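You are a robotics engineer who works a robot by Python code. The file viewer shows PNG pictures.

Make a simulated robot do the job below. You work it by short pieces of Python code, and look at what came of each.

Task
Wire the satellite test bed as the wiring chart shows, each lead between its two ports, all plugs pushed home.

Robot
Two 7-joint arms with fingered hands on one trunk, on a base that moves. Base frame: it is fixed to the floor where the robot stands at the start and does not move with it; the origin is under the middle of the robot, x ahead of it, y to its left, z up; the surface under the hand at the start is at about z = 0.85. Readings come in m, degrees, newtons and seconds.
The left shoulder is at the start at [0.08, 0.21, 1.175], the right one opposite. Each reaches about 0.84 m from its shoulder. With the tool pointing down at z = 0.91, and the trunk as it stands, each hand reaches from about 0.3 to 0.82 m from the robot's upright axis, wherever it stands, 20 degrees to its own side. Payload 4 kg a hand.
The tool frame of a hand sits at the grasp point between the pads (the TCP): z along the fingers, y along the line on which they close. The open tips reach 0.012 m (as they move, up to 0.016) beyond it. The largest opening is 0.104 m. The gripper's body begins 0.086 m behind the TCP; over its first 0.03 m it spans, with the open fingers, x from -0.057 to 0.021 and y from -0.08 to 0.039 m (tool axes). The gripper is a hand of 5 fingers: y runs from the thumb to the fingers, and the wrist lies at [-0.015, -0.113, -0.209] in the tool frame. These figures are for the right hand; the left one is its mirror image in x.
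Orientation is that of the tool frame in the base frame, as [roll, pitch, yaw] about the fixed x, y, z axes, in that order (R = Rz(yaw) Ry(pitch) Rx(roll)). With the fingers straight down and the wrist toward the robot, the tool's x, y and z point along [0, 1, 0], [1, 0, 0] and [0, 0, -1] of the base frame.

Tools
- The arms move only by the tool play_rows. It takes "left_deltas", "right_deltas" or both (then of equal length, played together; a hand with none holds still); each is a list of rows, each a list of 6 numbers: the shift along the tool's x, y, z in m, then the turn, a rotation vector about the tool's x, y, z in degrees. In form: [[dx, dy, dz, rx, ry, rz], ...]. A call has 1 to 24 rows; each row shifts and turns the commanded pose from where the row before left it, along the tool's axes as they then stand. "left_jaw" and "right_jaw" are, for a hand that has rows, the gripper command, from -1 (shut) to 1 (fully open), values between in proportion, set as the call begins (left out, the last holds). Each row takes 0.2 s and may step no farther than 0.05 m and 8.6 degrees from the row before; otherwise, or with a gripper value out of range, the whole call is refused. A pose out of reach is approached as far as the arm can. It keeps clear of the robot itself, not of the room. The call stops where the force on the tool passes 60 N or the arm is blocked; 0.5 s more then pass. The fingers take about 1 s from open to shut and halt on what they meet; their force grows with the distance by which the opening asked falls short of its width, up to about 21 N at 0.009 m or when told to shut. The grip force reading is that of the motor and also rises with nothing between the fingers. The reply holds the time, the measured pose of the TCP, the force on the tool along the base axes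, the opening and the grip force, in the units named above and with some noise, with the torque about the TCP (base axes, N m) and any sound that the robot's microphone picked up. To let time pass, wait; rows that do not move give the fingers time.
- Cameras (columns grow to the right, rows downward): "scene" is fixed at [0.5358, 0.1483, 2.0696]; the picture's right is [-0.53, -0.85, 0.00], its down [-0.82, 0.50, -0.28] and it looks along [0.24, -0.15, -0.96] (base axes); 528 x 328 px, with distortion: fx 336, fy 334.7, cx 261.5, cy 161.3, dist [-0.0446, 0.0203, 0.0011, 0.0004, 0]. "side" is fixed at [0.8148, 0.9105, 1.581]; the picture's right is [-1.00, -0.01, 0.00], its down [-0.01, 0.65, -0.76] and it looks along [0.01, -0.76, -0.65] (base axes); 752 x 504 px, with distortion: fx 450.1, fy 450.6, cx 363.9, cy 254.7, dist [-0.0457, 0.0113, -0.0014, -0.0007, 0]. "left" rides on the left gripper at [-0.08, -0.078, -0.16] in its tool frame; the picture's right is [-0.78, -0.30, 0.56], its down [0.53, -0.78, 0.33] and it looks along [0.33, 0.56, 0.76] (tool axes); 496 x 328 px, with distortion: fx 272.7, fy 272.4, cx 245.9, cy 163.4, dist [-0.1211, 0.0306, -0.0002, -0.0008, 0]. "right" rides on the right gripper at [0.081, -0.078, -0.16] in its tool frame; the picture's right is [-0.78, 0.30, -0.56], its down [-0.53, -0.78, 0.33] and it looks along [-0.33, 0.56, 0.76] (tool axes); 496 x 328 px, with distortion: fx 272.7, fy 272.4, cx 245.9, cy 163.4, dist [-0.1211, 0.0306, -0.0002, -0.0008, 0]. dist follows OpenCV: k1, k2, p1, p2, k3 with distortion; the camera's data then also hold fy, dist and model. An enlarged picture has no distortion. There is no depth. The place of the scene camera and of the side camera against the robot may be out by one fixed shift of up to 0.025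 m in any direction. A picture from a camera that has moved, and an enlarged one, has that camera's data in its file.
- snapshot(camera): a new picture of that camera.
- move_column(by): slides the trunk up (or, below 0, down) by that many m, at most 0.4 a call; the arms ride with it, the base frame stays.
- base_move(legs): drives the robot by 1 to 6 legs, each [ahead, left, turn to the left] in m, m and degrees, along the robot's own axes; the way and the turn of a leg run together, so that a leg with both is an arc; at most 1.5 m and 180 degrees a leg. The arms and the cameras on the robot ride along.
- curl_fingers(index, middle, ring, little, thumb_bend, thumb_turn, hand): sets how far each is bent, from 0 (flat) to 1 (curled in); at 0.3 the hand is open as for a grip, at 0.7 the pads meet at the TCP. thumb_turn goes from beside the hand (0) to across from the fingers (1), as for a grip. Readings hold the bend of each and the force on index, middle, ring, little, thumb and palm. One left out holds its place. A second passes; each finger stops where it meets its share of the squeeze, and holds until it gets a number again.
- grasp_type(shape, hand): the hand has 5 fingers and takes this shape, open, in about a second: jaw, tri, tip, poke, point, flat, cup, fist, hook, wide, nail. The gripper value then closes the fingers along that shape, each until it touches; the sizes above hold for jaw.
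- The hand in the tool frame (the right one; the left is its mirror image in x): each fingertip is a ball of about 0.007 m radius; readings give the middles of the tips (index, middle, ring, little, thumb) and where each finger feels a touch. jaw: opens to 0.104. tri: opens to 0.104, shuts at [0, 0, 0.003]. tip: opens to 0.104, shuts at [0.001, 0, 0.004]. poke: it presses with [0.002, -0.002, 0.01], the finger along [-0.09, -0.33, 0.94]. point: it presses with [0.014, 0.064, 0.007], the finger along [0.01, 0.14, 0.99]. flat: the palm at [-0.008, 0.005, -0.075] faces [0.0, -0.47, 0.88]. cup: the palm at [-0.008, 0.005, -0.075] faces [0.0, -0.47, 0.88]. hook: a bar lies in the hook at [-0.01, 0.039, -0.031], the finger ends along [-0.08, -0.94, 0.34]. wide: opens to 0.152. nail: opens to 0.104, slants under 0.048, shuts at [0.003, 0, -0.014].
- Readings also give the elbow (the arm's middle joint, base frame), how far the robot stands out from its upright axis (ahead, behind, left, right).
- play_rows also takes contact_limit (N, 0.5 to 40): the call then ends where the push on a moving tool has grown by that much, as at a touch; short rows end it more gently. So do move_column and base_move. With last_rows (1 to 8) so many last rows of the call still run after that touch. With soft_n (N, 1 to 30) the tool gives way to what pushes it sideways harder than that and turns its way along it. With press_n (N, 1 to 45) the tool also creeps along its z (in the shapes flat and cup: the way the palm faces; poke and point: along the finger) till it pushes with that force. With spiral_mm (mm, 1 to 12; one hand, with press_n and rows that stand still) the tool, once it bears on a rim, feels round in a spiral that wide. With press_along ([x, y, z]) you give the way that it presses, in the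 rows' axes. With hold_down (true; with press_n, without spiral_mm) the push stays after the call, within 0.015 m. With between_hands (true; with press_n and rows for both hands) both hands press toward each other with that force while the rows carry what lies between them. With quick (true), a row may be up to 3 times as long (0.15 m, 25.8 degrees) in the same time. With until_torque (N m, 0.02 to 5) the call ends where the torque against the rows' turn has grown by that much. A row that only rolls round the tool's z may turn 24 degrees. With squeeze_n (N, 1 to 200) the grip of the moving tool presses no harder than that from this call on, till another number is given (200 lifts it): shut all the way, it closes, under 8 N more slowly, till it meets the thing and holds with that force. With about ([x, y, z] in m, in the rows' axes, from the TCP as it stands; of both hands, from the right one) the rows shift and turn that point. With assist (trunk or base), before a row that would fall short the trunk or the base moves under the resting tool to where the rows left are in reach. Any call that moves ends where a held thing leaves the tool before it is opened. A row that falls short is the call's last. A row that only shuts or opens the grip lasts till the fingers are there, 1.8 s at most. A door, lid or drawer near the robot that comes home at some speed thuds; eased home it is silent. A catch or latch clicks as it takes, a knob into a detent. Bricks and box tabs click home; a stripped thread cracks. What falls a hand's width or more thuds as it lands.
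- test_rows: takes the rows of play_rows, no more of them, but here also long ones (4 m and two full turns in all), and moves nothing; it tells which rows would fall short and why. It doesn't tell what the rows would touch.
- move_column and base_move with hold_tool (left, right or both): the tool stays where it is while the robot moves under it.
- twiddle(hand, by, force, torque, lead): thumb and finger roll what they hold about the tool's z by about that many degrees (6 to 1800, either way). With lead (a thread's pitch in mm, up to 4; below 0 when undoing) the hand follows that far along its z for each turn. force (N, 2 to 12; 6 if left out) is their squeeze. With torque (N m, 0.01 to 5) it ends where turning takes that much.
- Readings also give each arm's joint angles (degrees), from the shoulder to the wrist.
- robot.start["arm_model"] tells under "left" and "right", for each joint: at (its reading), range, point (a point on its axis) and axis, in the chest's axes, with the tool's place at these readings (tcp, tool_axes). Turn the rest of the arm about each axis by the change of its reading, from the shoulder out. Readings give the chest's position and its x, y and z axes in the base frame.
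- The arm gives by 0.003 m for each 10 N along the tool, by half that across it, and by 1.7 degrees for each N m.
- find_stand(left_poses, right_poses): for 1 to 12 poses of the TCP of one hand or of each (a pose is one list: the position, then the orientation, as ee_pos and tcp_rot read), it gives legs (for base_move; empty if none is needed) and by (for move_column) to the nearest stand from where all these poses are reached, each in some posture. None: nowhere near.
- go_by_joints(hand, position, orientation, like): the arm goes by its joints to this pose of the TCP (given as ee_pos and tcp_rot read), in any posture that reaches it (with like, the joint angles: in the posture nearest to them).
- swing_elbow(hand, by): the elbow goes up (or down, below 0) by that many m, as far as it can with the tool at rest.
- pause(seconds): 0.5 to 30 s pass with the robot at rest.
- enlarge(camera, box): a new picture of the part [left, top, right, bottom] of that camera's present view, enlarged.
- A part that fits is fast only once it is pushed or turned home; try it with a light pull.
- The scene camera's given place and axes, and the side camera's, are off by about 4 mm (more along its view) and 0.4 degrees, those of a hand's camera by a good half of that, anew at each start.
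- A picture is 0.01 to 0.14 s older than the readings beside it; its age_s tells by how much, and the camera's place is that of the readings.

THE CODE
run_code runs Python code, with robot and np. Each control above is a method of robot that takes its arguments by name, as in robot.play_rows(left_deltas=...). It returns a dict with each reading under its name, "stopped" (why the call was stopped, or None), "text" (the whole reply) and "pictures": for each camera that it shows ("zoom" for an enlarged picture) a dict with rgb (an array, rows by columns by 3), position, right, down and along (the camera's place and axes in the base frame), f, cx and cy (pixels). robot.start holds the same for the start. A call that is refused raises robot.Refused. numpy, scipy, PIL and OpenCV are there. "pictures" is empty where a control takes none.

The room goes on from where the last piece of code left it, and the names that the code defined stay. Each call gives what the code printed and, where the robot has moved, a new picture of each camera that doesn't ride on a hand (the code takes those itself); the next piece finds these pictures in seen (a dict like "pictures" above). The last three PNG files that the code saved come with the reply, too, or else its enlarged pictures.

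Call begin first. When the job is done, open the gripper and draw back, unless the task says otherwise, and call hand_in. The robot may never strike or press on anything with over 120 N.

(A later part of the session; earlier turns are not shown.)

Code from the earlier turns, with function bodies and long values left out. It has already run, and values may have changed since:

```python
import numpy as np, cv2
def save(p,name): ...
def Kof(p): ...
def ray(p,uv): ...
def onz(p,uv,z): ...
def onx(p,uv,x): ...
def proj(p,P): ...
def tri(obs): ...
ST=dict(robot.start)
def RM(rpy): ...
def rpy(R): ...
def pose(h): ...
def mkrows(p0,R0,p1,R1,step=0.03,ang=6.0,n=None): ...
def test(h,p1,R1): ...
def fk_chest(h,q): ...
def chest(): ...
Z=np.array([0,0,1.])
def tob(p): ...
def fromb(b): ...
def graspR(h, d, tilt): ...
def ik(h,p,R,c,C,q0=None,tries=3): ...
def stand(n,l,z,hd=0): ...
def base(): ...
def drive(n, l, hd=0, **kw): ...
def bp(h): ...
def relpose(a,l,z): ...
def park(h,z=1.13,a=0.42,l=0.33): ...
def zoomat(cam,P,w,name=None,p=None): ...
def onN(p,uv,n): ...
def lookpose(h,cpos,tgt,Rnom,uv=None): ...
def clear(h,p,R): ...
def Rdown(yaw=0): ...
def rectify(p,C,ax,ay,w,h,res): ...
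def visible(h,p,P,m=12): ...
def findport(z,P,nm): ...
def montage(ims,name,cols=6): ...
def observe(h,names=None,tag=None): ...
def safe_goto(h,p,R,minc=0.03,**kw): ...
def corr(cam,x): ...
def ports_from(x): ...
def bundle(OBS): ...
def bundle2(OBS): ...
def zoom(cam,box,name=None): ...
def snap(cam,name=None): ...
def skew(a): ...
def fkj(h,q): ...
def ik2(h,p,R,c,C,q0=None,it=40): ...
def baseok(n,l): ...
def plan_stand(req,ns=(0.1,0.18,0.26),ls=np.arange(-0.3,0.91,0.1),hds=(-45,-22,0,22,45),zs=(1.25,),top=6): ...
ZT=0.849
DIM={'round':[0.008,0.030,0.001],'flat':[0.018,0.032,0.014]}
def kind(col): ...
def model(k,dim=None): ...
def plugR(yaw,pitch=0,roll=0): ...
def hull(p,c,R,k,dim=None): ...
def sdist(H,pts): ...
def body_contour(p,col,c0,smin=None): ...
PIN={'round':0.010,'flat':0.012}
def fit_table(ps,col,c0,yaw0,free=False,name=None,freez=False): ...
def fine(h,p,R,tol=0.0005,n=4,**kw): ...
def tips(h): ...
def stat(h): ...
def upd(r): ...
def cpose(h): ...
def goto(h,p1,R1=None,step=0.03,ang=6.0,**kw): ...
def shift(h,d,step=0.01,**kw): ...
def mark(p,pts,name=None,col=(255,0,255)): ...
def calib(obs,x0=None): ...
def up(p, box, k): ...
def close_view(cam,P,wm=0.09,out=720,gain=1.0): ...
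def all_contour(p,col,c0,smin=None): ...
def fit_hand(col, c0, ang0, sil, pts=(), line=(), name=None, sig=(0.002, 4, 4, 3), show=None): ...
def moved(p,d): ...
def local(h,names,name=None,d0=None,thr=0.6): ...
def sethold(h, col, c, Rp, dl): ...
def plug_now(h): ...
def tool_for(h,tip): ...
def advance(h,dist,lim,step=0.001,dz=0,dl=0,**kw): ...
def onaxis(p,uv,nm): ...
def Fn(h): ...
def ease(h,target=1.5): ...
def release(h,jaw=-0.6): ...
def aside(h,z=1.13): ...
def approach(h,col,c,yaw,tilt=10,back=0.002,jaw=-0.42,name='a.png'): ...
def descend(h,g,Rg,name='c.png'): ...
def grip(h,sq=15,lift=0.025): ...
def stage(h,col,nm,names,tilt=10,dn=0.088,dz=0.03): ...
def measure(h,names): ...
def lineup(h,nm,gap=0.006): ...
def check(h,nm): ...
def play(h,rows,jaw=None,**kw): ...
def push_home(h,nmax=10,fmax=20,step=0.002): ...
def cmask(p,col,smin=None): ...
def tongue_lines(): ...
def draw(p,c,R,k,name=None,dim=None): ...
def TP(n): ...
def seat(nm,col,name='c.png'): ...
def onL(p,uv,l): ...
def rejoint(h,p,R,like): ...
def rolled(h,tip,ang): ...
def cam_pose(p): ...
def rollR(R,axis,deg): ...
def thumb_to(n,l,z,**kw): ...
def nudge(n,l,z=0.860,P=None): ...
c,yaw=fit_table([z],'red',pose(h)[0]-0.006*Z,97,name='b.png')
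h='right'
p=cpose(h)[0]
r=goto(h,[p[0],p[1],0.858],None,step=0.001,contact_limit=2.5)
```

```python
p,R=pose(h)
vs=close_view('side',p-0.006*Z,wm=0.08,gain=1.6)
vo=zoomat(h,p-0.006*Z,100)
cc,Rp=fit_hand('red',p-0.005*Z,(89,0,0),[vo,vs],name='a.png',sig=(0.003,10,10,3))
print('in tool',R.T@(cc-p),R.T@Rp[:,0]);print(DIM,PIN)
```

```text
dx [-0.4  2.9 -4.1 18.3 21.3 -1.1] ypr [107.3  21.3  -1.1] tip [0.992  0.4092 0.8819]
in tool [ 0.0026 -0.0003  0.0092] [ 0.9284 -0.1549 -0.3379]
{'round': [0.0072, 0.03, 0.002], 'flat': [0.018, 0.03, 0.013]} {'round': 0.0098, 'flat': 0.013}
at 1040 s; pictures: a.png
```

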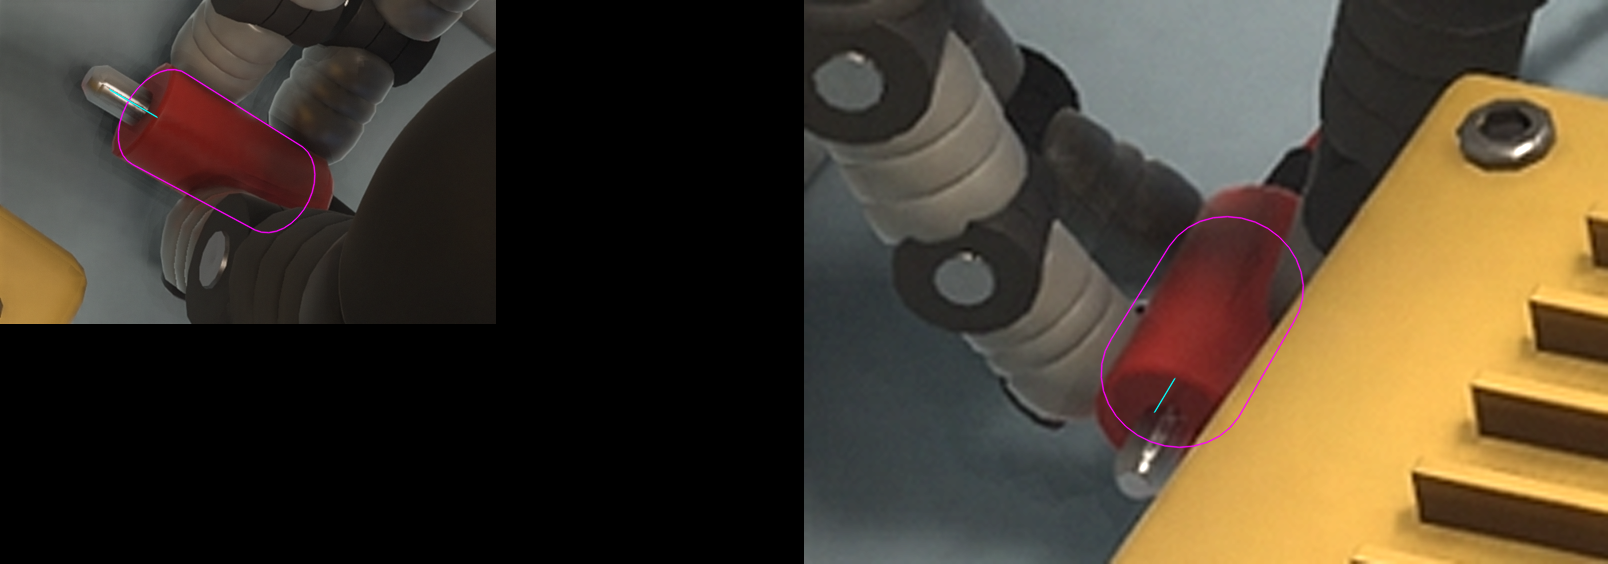

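```python
p,R=cpose(h)
for w in [(0.97,0.45,0.975),(0.80,0.56,0.975),(0.70,0.66,0.95),(0.62,0.73,0.9)]:
    print(w,test(h,fromb(w),R))
```

```text
(0.97, 0.45, 0.975) every row is in reach
right fingertips at the last pose, as now bent (base frame): [[1.069, 0.173, 0.97], [1.066, 0.155, 0.97], [1.047, 0.14, 1.039], [1.044, 0.128, 1.044], [1.044, 0.168, 0.97]]
(0.8, 0.56, 0.975) every row is in reach
right fingertips at the last pose, as now bent (base frame): [[0.936, 0.326, 0.969], [0.933, 0.308, 0.97], [0.914, 0.292, 1.039], [0.911, 0.281, 1.043], [0.911, 0.321, 0.969]]
(0.7, 0.66, 0.95) every row is in reach
right fingertips at the last pose, as now bent (base frame): [[0.868, 0.45, 0.944], [0.865, 0.432, 0.944], [0.846, 0.416, 1.013], [0.843, 0.405, 1.018], [0.843, 0.445, 0.944]]
(0.62, 0.73, 0.9) every row is in reach
right fingertips at the last pose, as now bent (base frame): [[0.81, 0.54, 0.894], [0.808, 0.522, 0.894], [0.789, 0.506, 0.963], [0.785, 0.494, 0.968], [0.785, 0.535, 0.894]]
at 1040 s; pictures: scene, side
```

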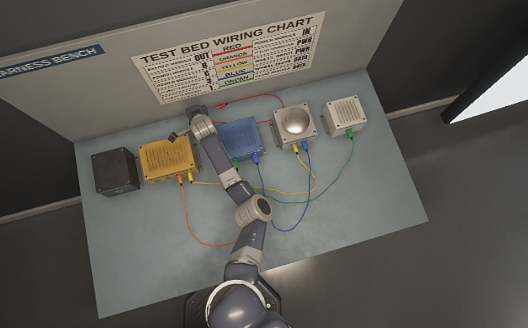

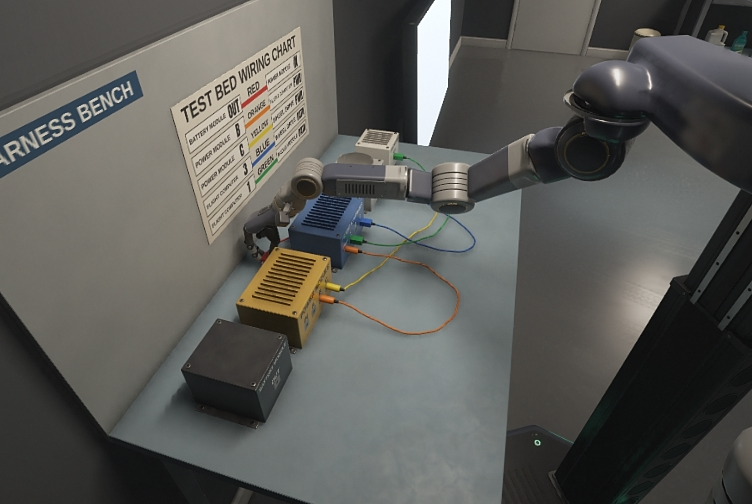

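```python
def carry(h,ws,R=None,step=0.02,omin=0.003):
    for w in ws:
        r=goto(h,fromb(w),R,step=step)
        stat(h)
        if r['stopped'] or ST[h+'_opening']<omin: print('HALT',r['stopped']);return False
    return True
carry(h,[(1.003,0.388,0.975),(0.96,0.47,0.978),(0.88,0.53,0.978)])
print(ST['right_touch'])
z=zoomat(h,pose(h)[0]-0.006*Z,100,'a.png')
v=close_view('scene',fromb([0.95,0.35,0.86]),wm=0.7,out=900);save(v,'b.png')
v=close_view('side',fromb([0.95,0.42,0.9]),wm=0.5,out=900);save(v,'c.png')
```

```text
right tcp [1.0001 0.3873 0.9726] F [ 0.4 -1.8 -1.1] open 0.0054 grip 12.1 [7.6, 5.6, 0.0, 0.0, 13.0, 0.0] q [ 51.  62. -46.  55.  36. -65.  10.]
right tcp [0.96   0.4718 0.9789] F [ 0.4 -0.1 -0.6] open 0.0054 grip 12.4 [7.6, 5.8, 0.0, 0.0, 12.9, 0.0] q [ 46.  58. -49.  67.  29. -71.  24.]
right tcp [0.8794 0.5293 0.9779] F [-1.  -0.6  0.5] open 0.006 grip 12.1 [8.0, 5.4, 0.1, 0.0, 13.2, 0.0] q [ 45.  50. -54.  85.  20. -81.  37.]
[[0.0092, 0.0058, 0.0044], [-0.0088, 0.0047, 0.0043], None, None, [-0.0005, -0.0098, 0.0052]]
at 1044 s; pictures: scene, side, a.png, b.png, c.png
```

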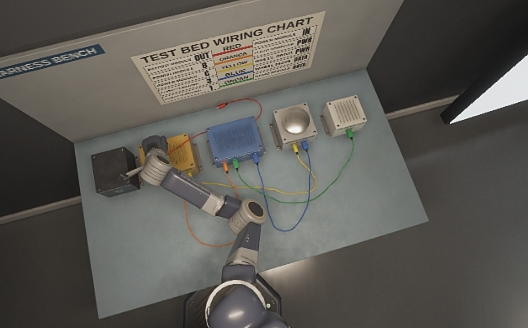

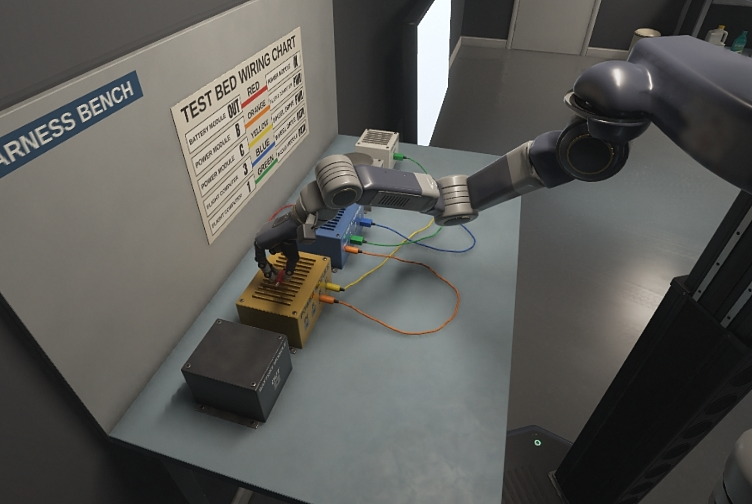

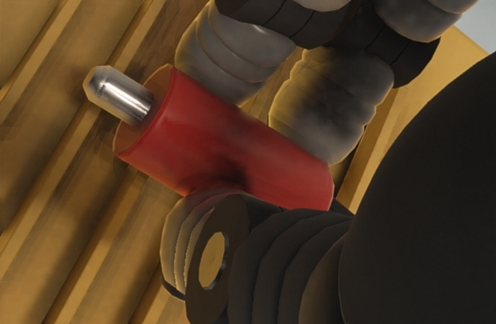

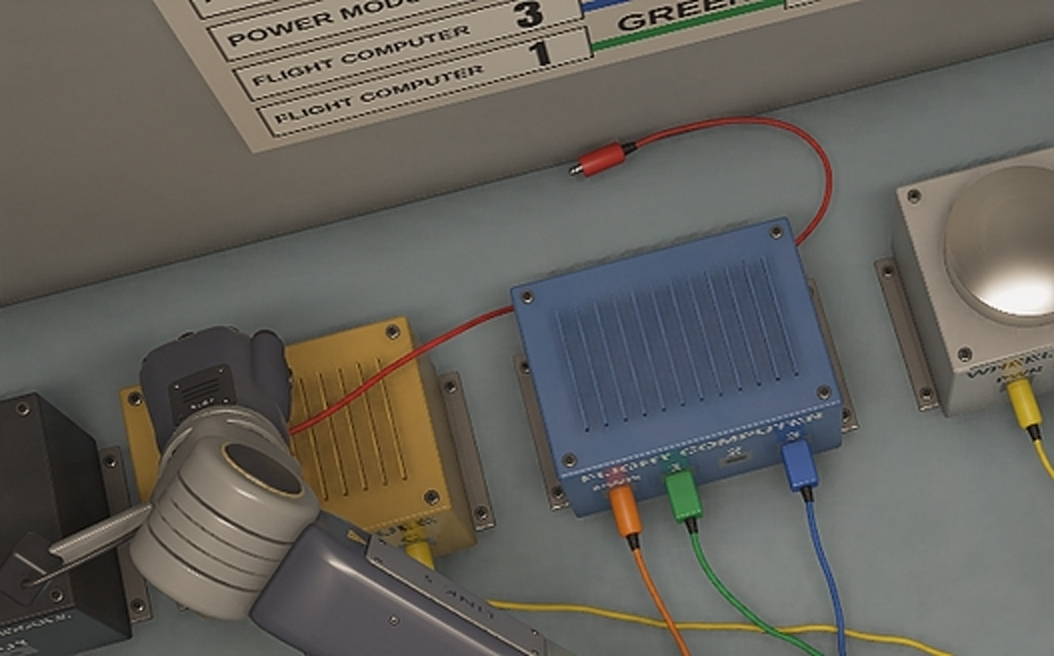

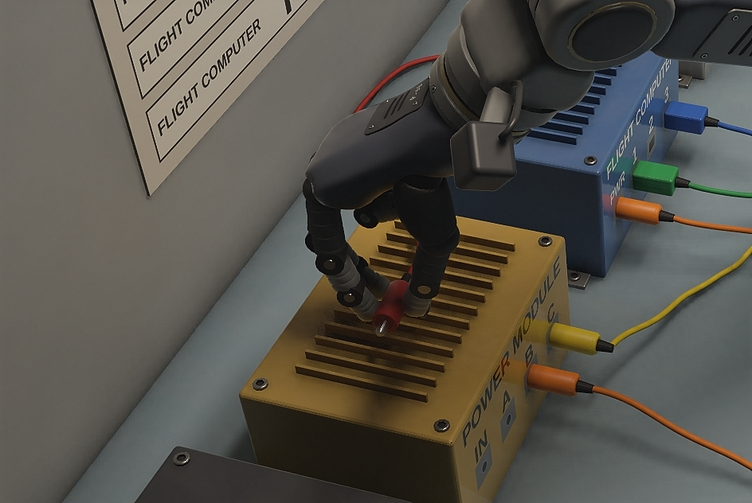

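```python
carry(h,[(0.79,0.59,0.978),(0.75,0.63,0.96)])
def look_red(c=(0.9,0.42,0.86),wm=0.75):
    v=close_view('scene',fromb(c),wm=wm,out=1000);save(v,'b.png')
    v2=close_view('side',fromb([c[0],c[1],0.9]),wm=0.6,out=900,gain=1.3);save(v2,'c.png')
    return v,v2
z=zoomat(h,pose(h)[0]-0.006*Z,100,'a.png')
v,v2=look_red()
```

```text
right tcp [0.7928 0.5887 0.9769] F [ 0.6 -0.5 -0.5] open 0.006 grip 12.2 [8.0, 5.5, 0.0, 0.1, 13.3, 0.0] q [ 38.  44. -58.  98.  12. -92.  49.]
right tcp [0.748  0.6303 0.9604] F [ 0.4 -0.6 -0.9] open 0.006 grip 11.9 [7.9, 5.5, 0.0, 0.1, 13.1, 0.1] q [ 32.  42. -61. 100.   6. -95.  56.]
at 1047 s; pictures: scene, side, a.png, b.png, c.png
```

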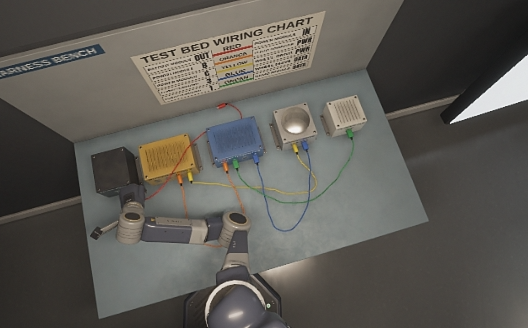

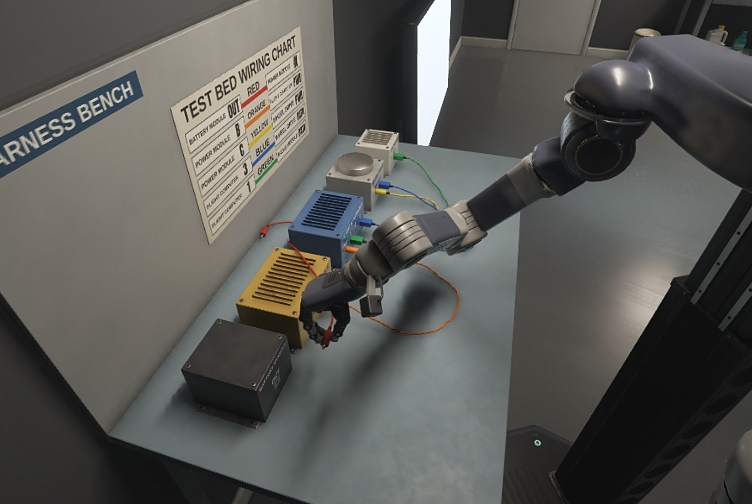

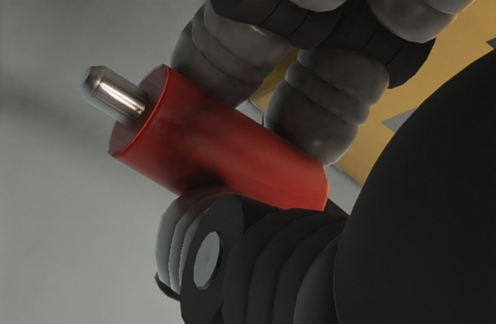

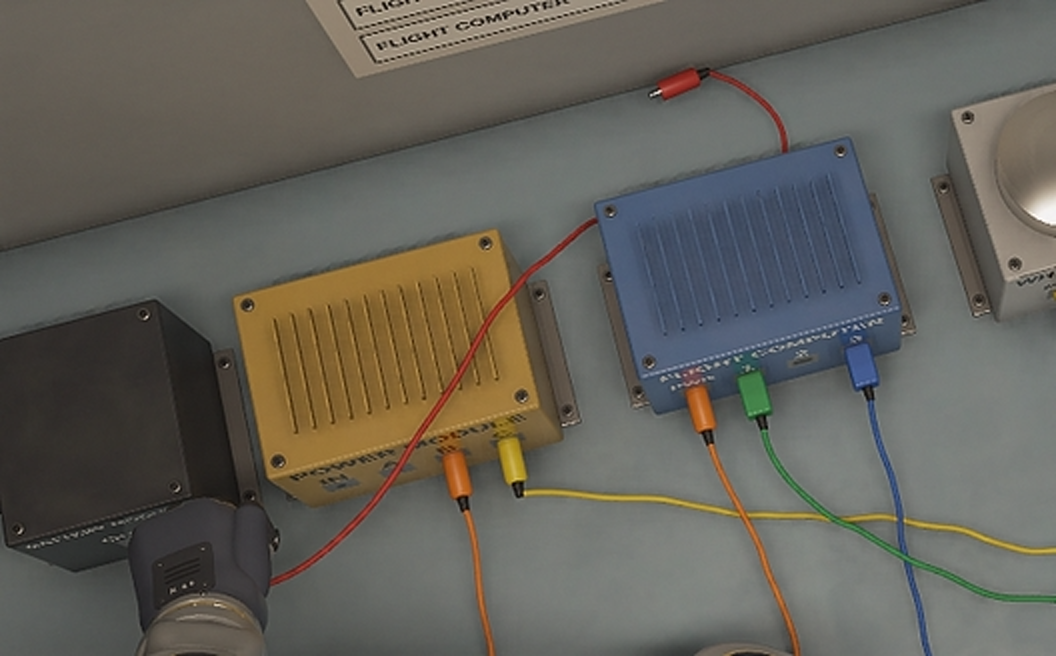

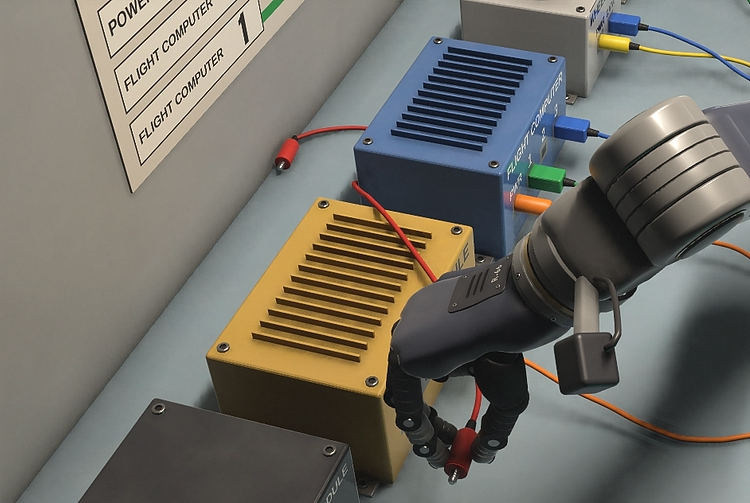

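```python
def red1(c0=(1.02,0.3),wm=0.3,name='b.png'):
    v=close_view('scene',fromb([c0[0],c0[1],0.856]),wm=wm,out=900,gain=1.2);save(v,name);return v
carry(h,[(0.72,0.66,0.93),(0.70,0.68,0.91)],step=0.01)
play(h,[[0]*6])
v=red1();v2=close_view('side',fromb([1.0,0.32,0.87]),wm=0.3,out=900,gain=1.3);save(v2,'c.png')
```

```text
right tcp [0.7219 0.6613 0.9307] F [ 0.4  0.2 -0.2] open 0.0059 grip 11.8 [7.3, 5.9, 0.0, 0.1, 12.7, 0.0] q [ 27.  39. -64.  97.   2. -94.  63.]
right tcp [0.703  0.6817 0.91  ] F [ 0.3 -0.3  0.6] open 0.0059 grip 12.2 [7.2, 5.9, 0.0, 0.1, 12.8, 0.1] q [ 23.  37. -67.  95.  -0. -93.  67.]
at 1051 s; pictures: scene, side, b.png, c.png
```

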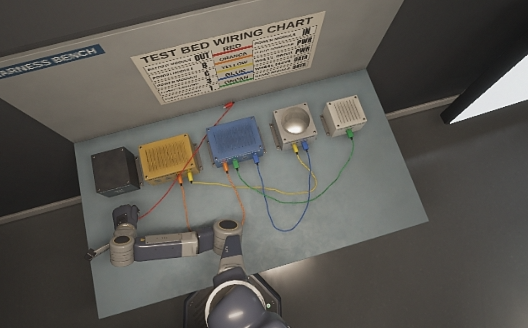

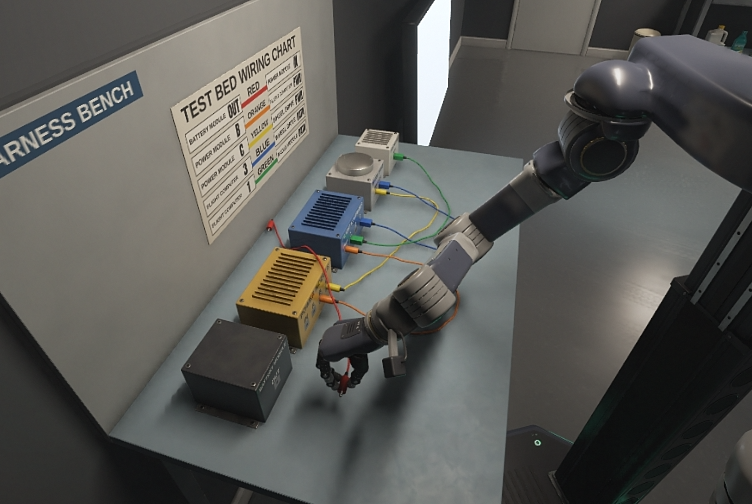

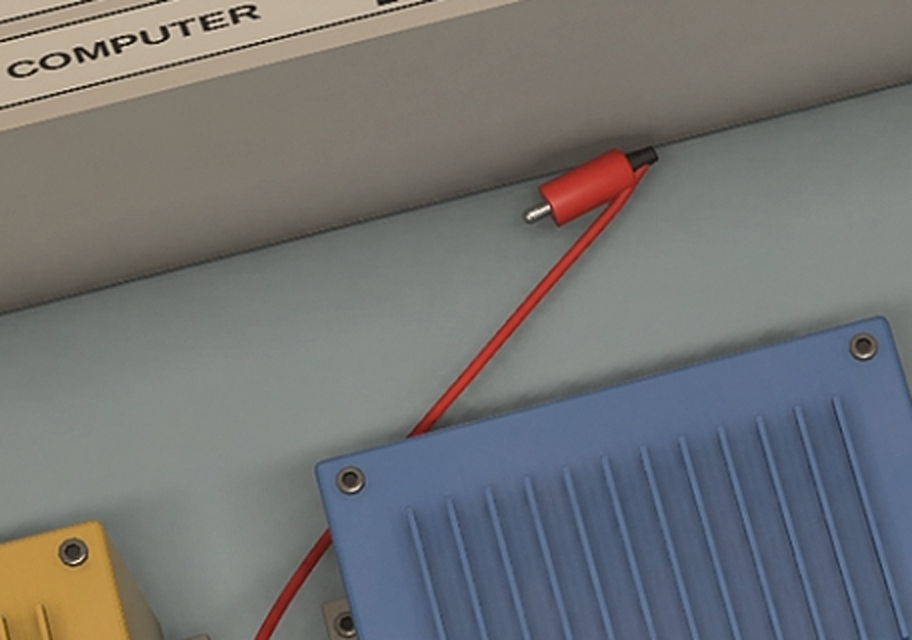

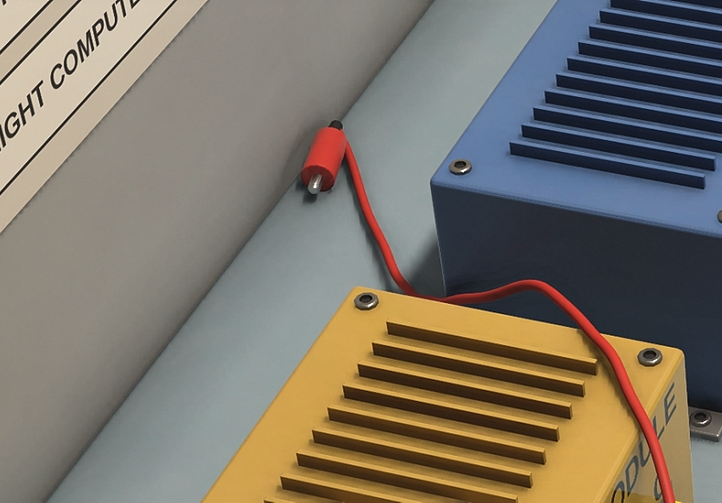

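```python
def red1fit(c0,y0,name='b.png'):
    c0=np.array(c0)
    v=close_view('scene',c0,wm=0.16,out=700,gain=1.2);v2=close_view('side',c0,wm=0.16,out=700,gain=1.3)
    montage([v['rgb'],v2['rgb']],'c.png',2)
    return v,v2
shift(h,[-0.005,0.007,0],step=0.003);play(h,[[0]*6]*2);stat(h)
v,v2=red1fit(fromb([1.04,0.28,0.856]),100)
```

```text
right tcp [0.6962 0.6852 0.9097] F [-0.6 -0.5 -0.3] open 0.0059 grip 12.2 [7.4, 5.9, 0.0, 0.0, 12.7, 0.0] q [ 22.  38. -66.  95.  -1. -93.  68.]
at 1053 s; pictures: scene, side, c.png
```

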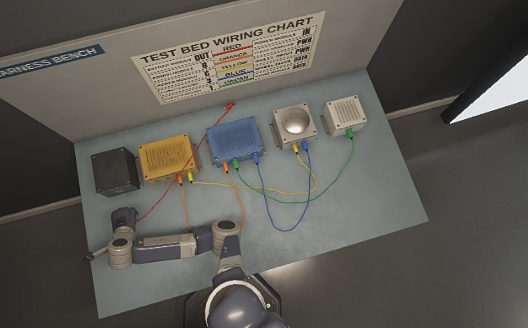

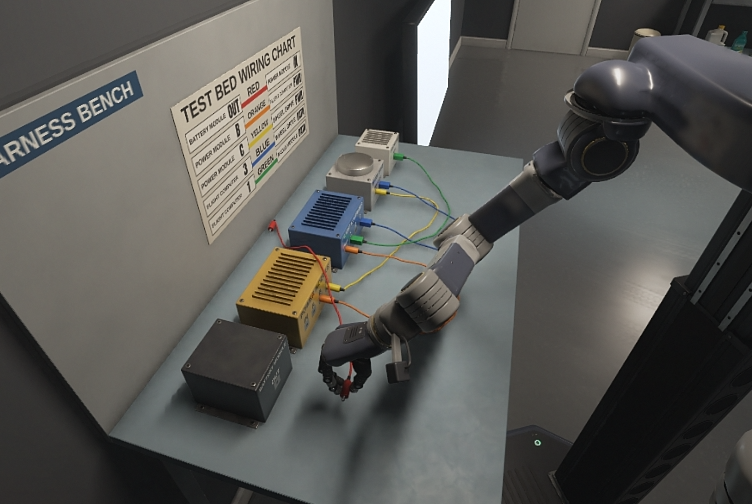

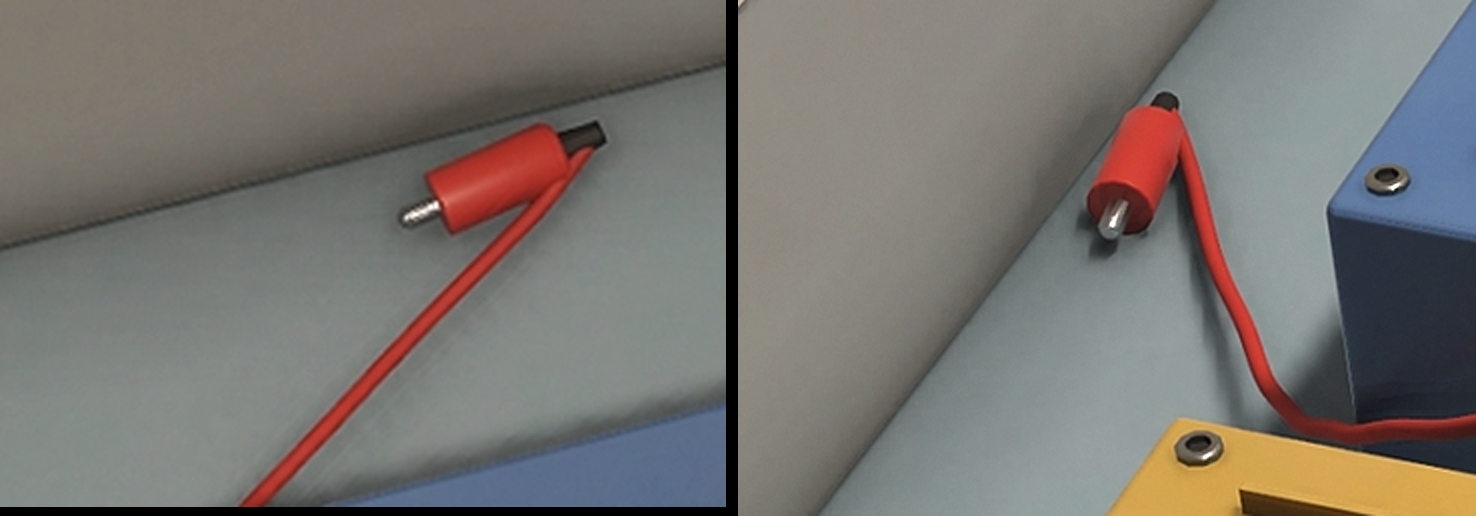

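```python
import cv2
def blob_red(c0,cam='scene',wm=0.16):
    v=close_view(cam,np.array(c0),wm=wm,out=700)
    a=v['rgb'].astype(float);m=((a[...,0]>1.7*a[...,1])&(a[...,0]>1.7*a[...,2])&(a[...,0]>50)).astype(np.uint8)
    s=v['f']/((np.array(c0)-v['position'])@v['along'])
    k=int(0.0085*s)|1;m=cv2.morphologyEx(m,cv2.MORPH_OPEN,cv2.getStructuringElement(cv2.MORPH_ELLIPSE,(k,k)))
    n,lab,st,ce=cv2.connectedComponentsWithStats(m)
    if n<2: print('no blob');return None,None,v
    i=1+np.argmax(st[1:,4]);ys,xs=np.nonzero(lab==i)
    P=np.array([onz(v,(x,y),ZT+0.0072) for x,y in zip(xs[::15],ys[::15])]);cen=P.mean(0)
    B=np.array([tob(q) for q in P])[:,:2];w,e=np.linalg.eigh(np.cov(B.T));ya=np.degrees(np.arctan2(e[1,1],e[0,1]))%180
    print('blob',tob(cen),'axis',ya.round(0));return cen,ya,v
c1,y1,v=blob_red(fromb([1.04,0.28,0.856]))
ims=[v['rgb']]
for i in range(3):
    shift(h,[-0.0045,0.0055,0],step=0.003);play(h,[[0]*6]*2)
    c1,y1,v=blob_red(c1);ims.append(v['rgb'])
    if tob(c1)[0]<1.022: break
stat(h);montage(ims,'c.png',2)
```

```text
blob [1.05   0.2465 0.8562] axis 98.0
blob [1.0417 0.2463 0.8562] axis 94.0
blob [1.0312 0.2472 0.8562] axis 91.0
blob [1.0229 0.2488 0.8562] axis 87.0
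right tcp [0.6813 0.7034 0.91  ] F [-0.6  0.2 -0.4] open 0.0043 grip 11.2 [6.8, 5.6, 0.1, 0.0, 11.6, 0.0] q [ 17.  38. -66.  94.  -1. -95.  71.]
at 1058 s; pictures: scene, side, c.png
```

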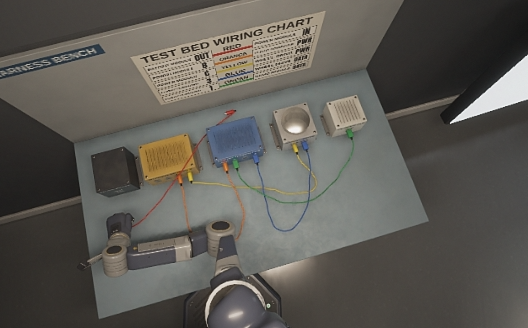

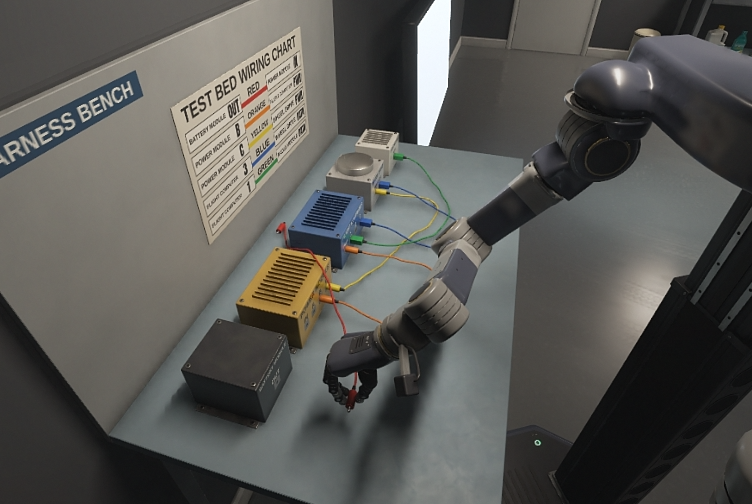

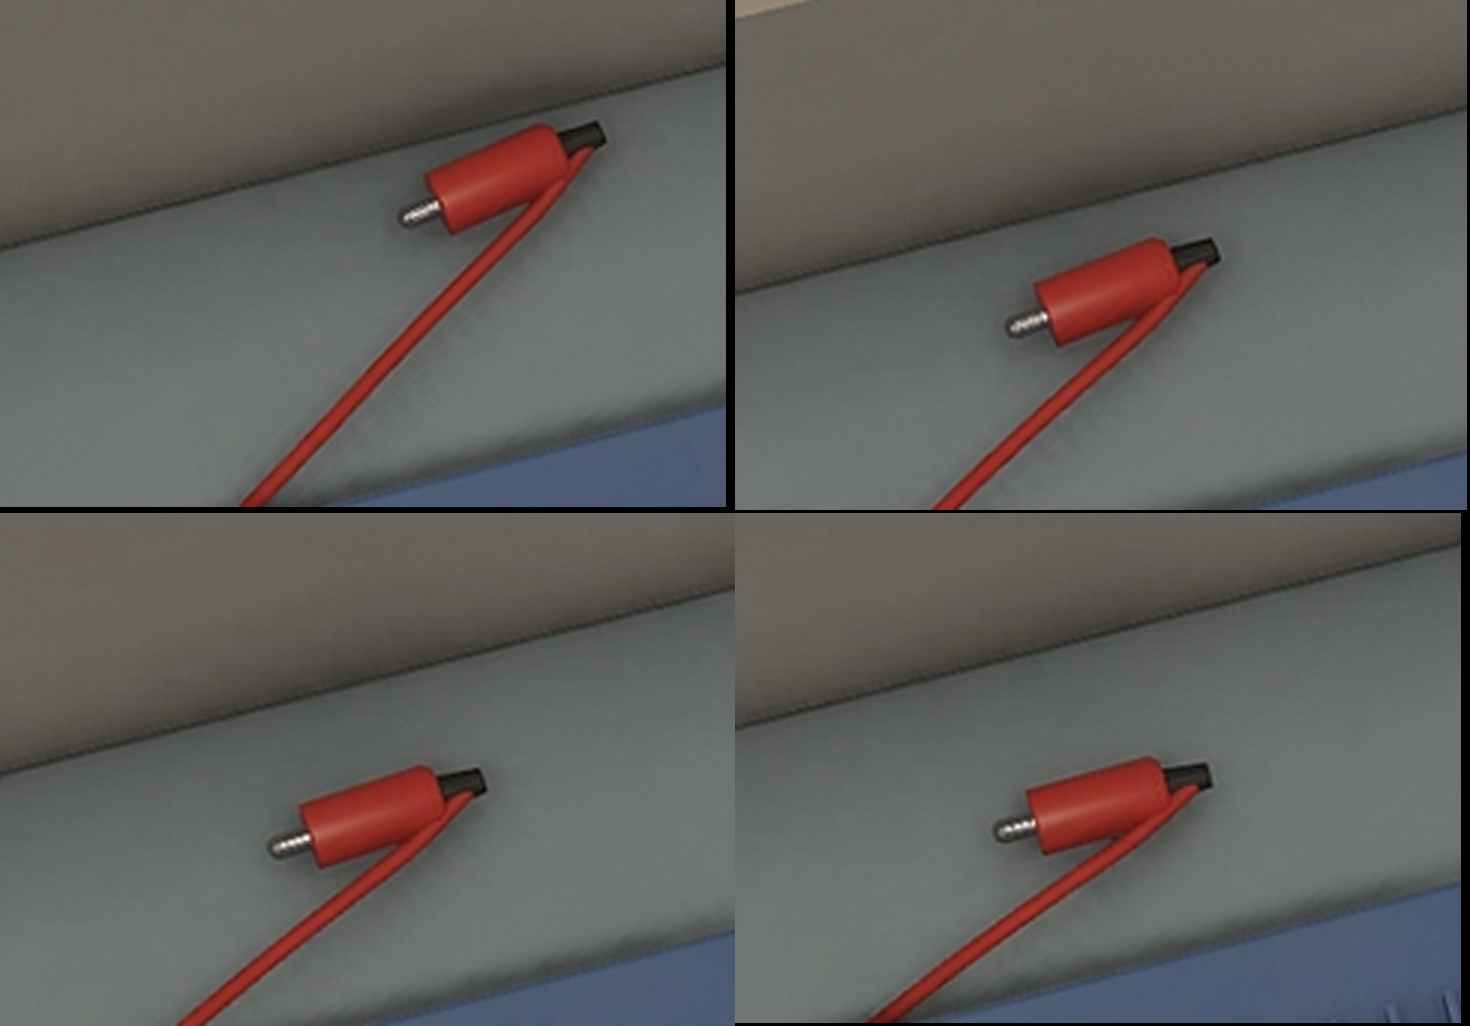

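```python
print(ST['right_fingertips'],ST['right_touch'])
z=zoomat(h,pose(h)[0]-0.006*Z,100,'a.png')
vs=close_view('side',pose(h)[0]-0.006*Z,wm=0.10,gain=1.6);save(vs,'b.png')
v2=close_view('side',fromb([0.87,0.45,0.9]),wm=0.45,out=900,gain=1.3);save(v2,'c.png')
```

```text
[[0.0092, 0.0099, 0.0046], [-0.0085, 0.0104, 0.0041], [-0.0246, -0.0038, -0.0653], [-0.0366, -0.0053, -0.0712], [-0.0002, -0.0151, 0.0045]] [[0.0085, 0.0052, 0.0053], [-0.0086, 0.0052, 0.004], None, None, [-0.0009, -0.0094, 0.0054]]
at 1058 s; pictures: a.png, b.png, c.png
```

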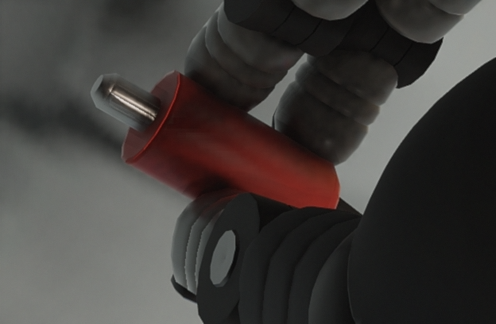

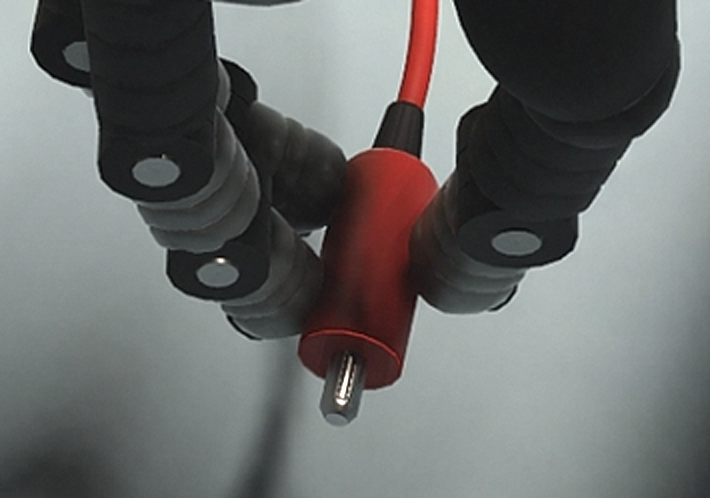

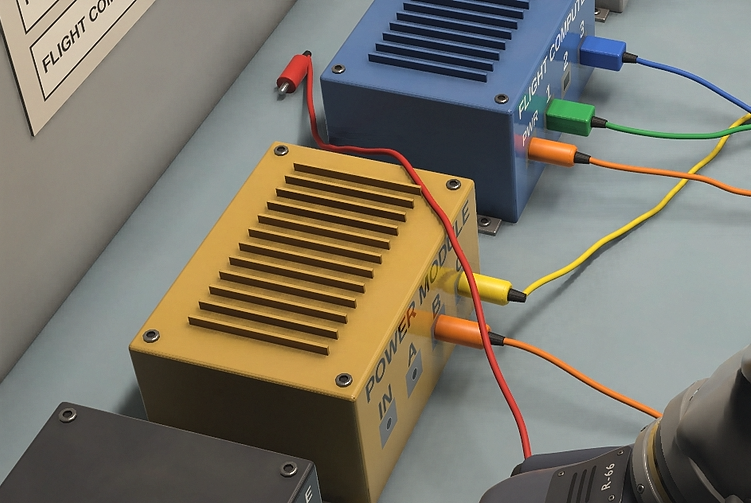

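```python
ims=[]
for zt in (0.895,0.882,0.872):
    p=tob(cpose(h)[0]);goto(h,fromb([p[0],p[1],zt]),None,step=0.004);play(h,[[0]*6]*2)
    c1,y1,v=blob_red(c1);ims.append(v['rgb'])
    if tob(c1)[0]<1.009: break
stat(h);montage(ims,'c.png',2)
```

```text
blob [1.0193 0.2496 0.8562] axis 85.0
blob [1.015  0.2506 0.8562] axis 82.0
blob [1.0116 0.252  0.8562] axis 82.0
right tcp [0.6816 0.7036 0.872 ] F [-0.7 -0.   1. ] open 0.0043 grip 11.7 [6.8, 5.7, 0.0, 0.0, 12.0, 0.0] q [ 18.  35. -68.  90.  -4. -89.  73.]
at 1063 s; pictures: scene, side, c.png
```

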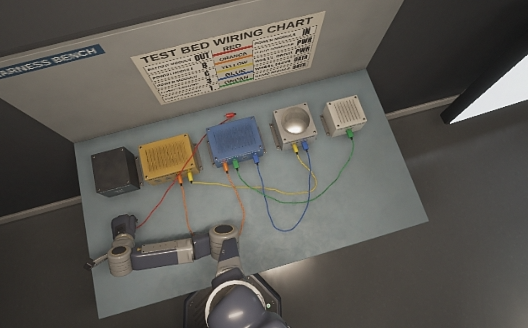

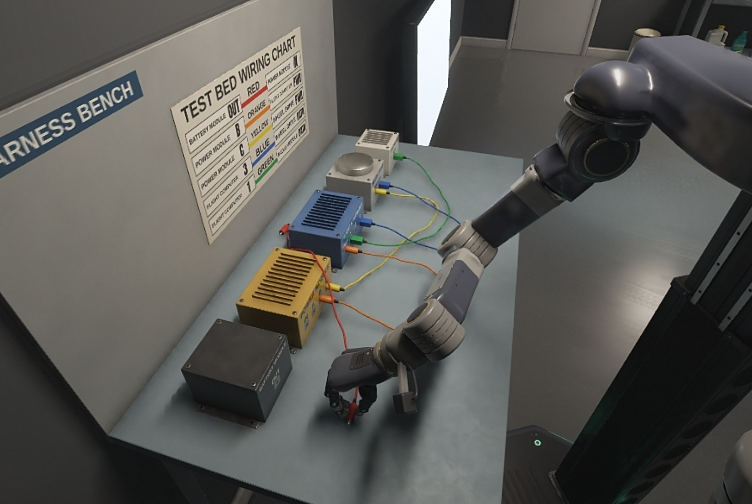

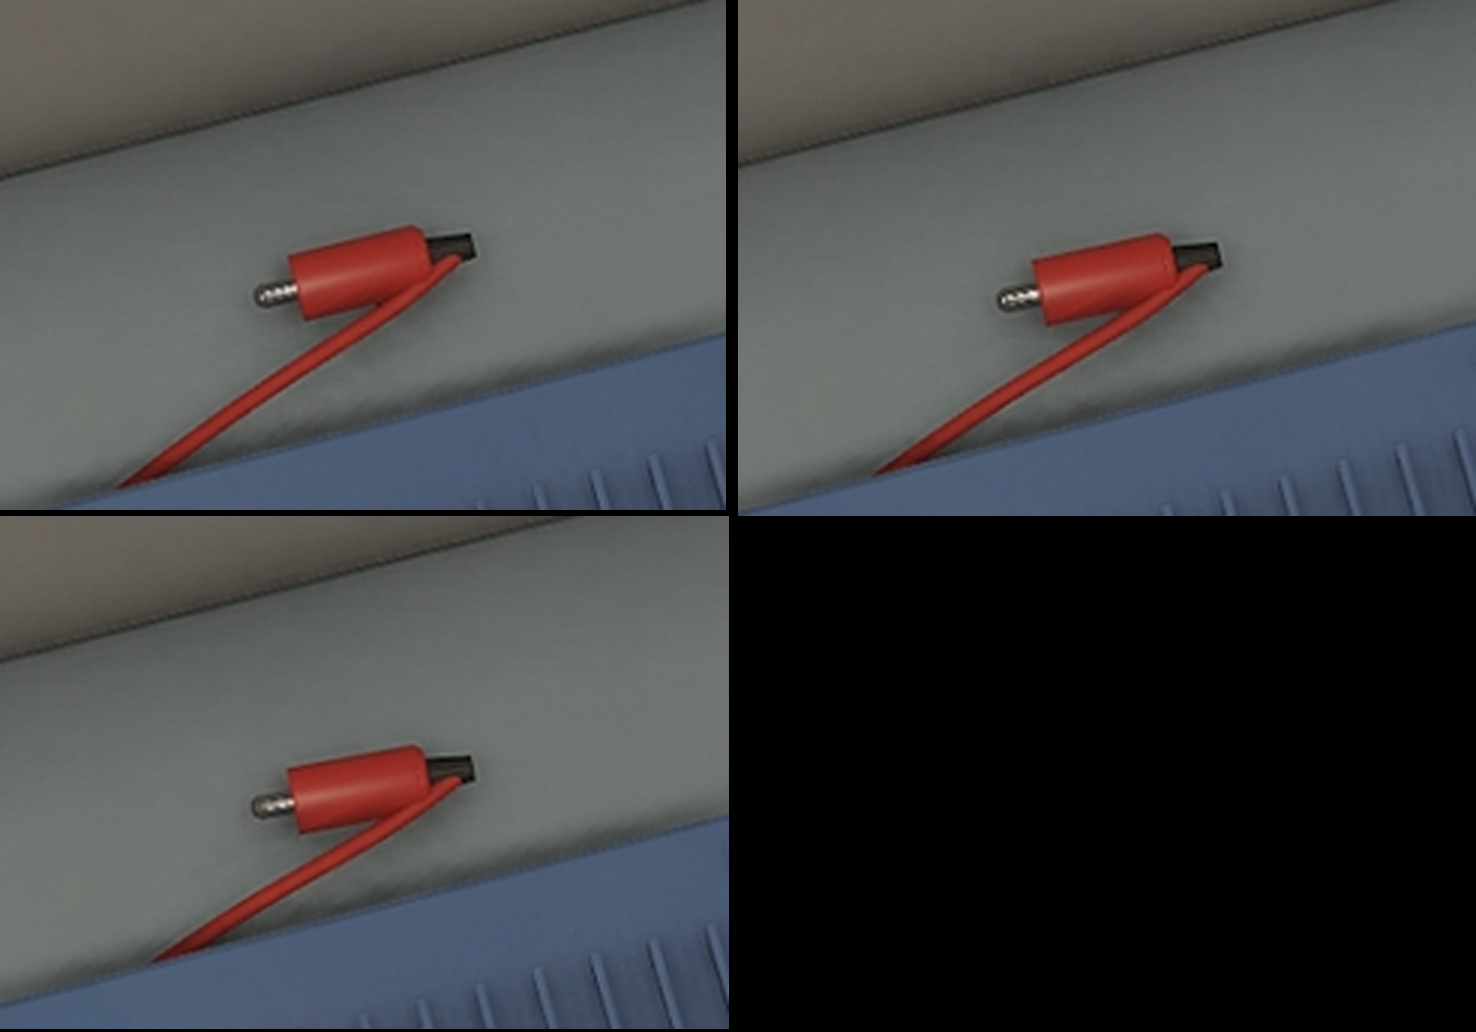

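```python
p=cpose(h)[0]
r=goto(h,[p[0],p[1],0.858],None,step=0.0015,contact_limit=2);play(h,[[0]*6]*2);stat(h)
c1,y1,v=blob_red(c1);save(v,'c.png')
z=zoomat(h,pose(h)[0]-0.006*Z,100,'a.png')
```

```text
STOPPED: stopped in row 8 (right hand): the force on the tool changed by as much as was asked; the commanded pose now lies on the row's line, as far along as the tool got
right tcp [0.6826 0.7021 0.8638] F [ 0.6 -0.   1. ] open 0.0043 grip 11.4 [6.3, 6.5, 0.0, 0.0, 12.1, 0.0] q [ 19.  34. -68.  89.  -5. -88.  73.]
blob [1.0098 0.2527 0.8562] axis 80.0
at 1065 s; pictures: scene, side, c.png, a.png
```

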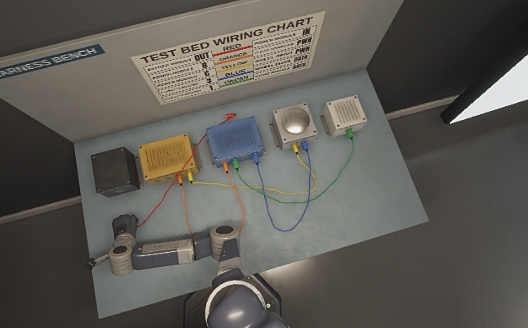

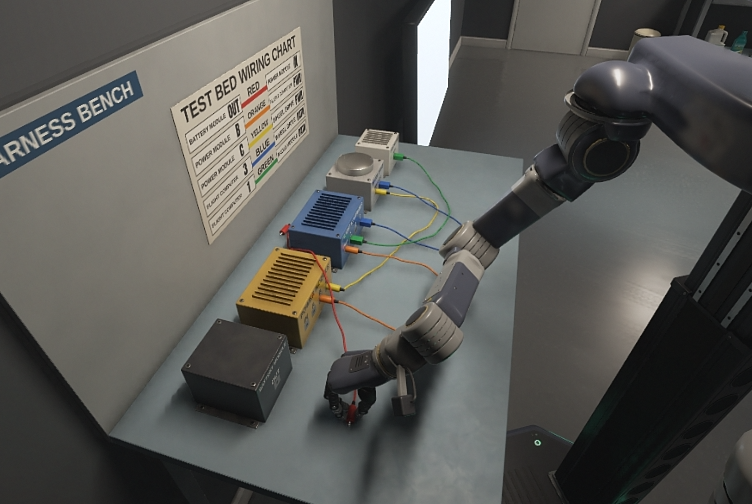

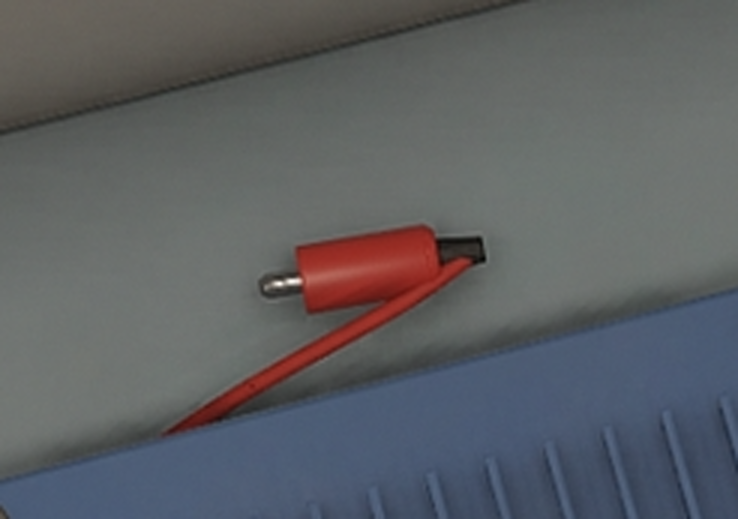

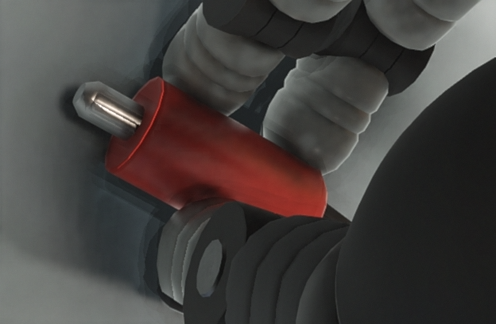

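```python
shift(h,[-0.003,0.004,0.0015],step=0.002);play(h,[[0]*6]*2)
c1,y1,v=blob_red(c1);save(v,'c.png');stat(h)
```

```text
blob [1.0046 0.2547 0.8562] axis 79.0
right tcp [0.679  0.7078 0.8657] F [ 0.2 -1.5 -0.3] open 0.0054 grip 12.1 [7.0, 5.8, 0.1, 0.0, 12.0, 0.0] q [ 18.  35. -68.  88.  -4. -88.  74.]
at 1067 s; pictures: scene, side, c.png
```

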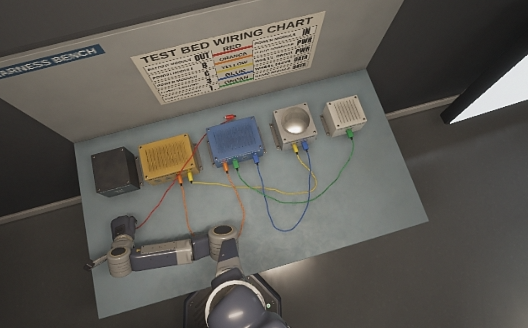

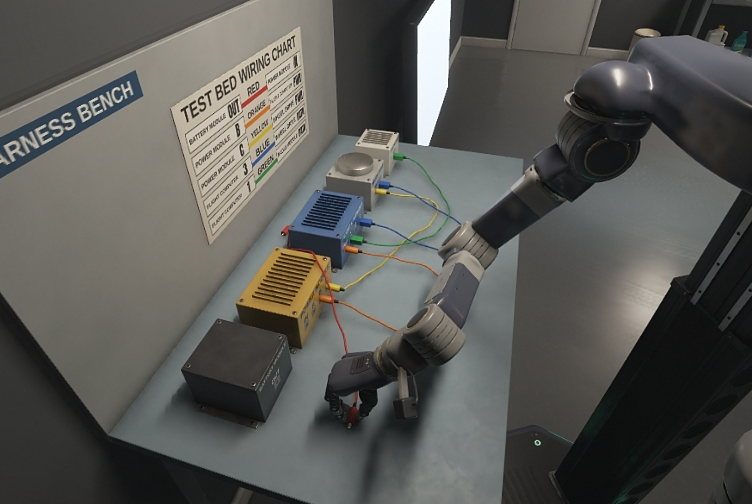

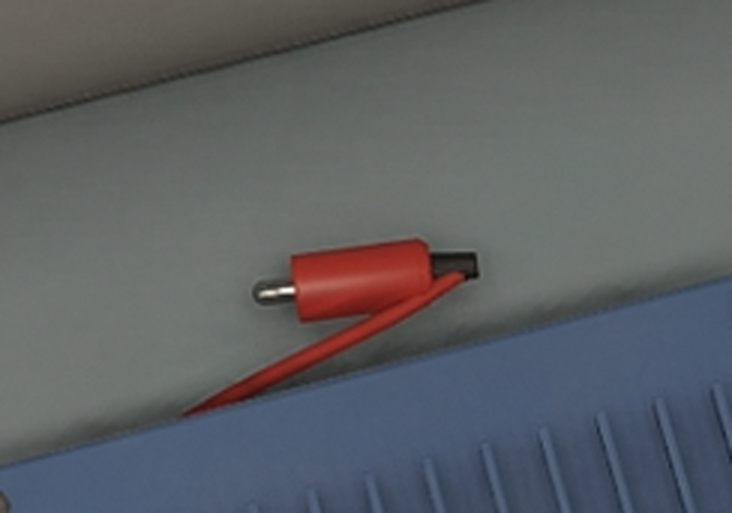

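```python
shift(h,[0.004,-0.005,0],step=0.003)
p=cpose(h)[0]
r=goto(h,[p[0],p[1],0.858],None,step=0.001,contact_limit=2);stat(h)
play(h,[[0]*6]*2,jaw=-0.55);play(h,[[0]*6]*2);stat(h)
z=zoomat(h,pose(h)[0]-0.006*Z,100,'a.png')
c1,y1,v=blob_red(c1);save(v,'c.png')
```

```text
STOPPED: stopped in row 5 (right hand): the force on the tool changed by as much as was asked; the commanded pose now lies on the row's line, as far along as the tool got
right tcp [0.6826 0.7031 0.8644] F [ 0.1  0.  -0.6] open 0.0055 grip 11.6 [7.0, 6.4, 0.1, 0.0, 12.3, 0.1] q [ 19.  34. -68.  88.  -5. -88.  73.]
right tcp [0.6822 0.7035 0.8632] F [-0.   0.5  0.1] open 0.0231 grip 0.1 [0.0, 0.0, 0.1, 0.0, 0.1, 0.0] q [ 19.  34. -68.  88.  -5. -88.  73.]
blob [1.0047 0.2547 0.8562] axis 78.0
at 1072 s; pictures: scene, side, a.png, c.png
```

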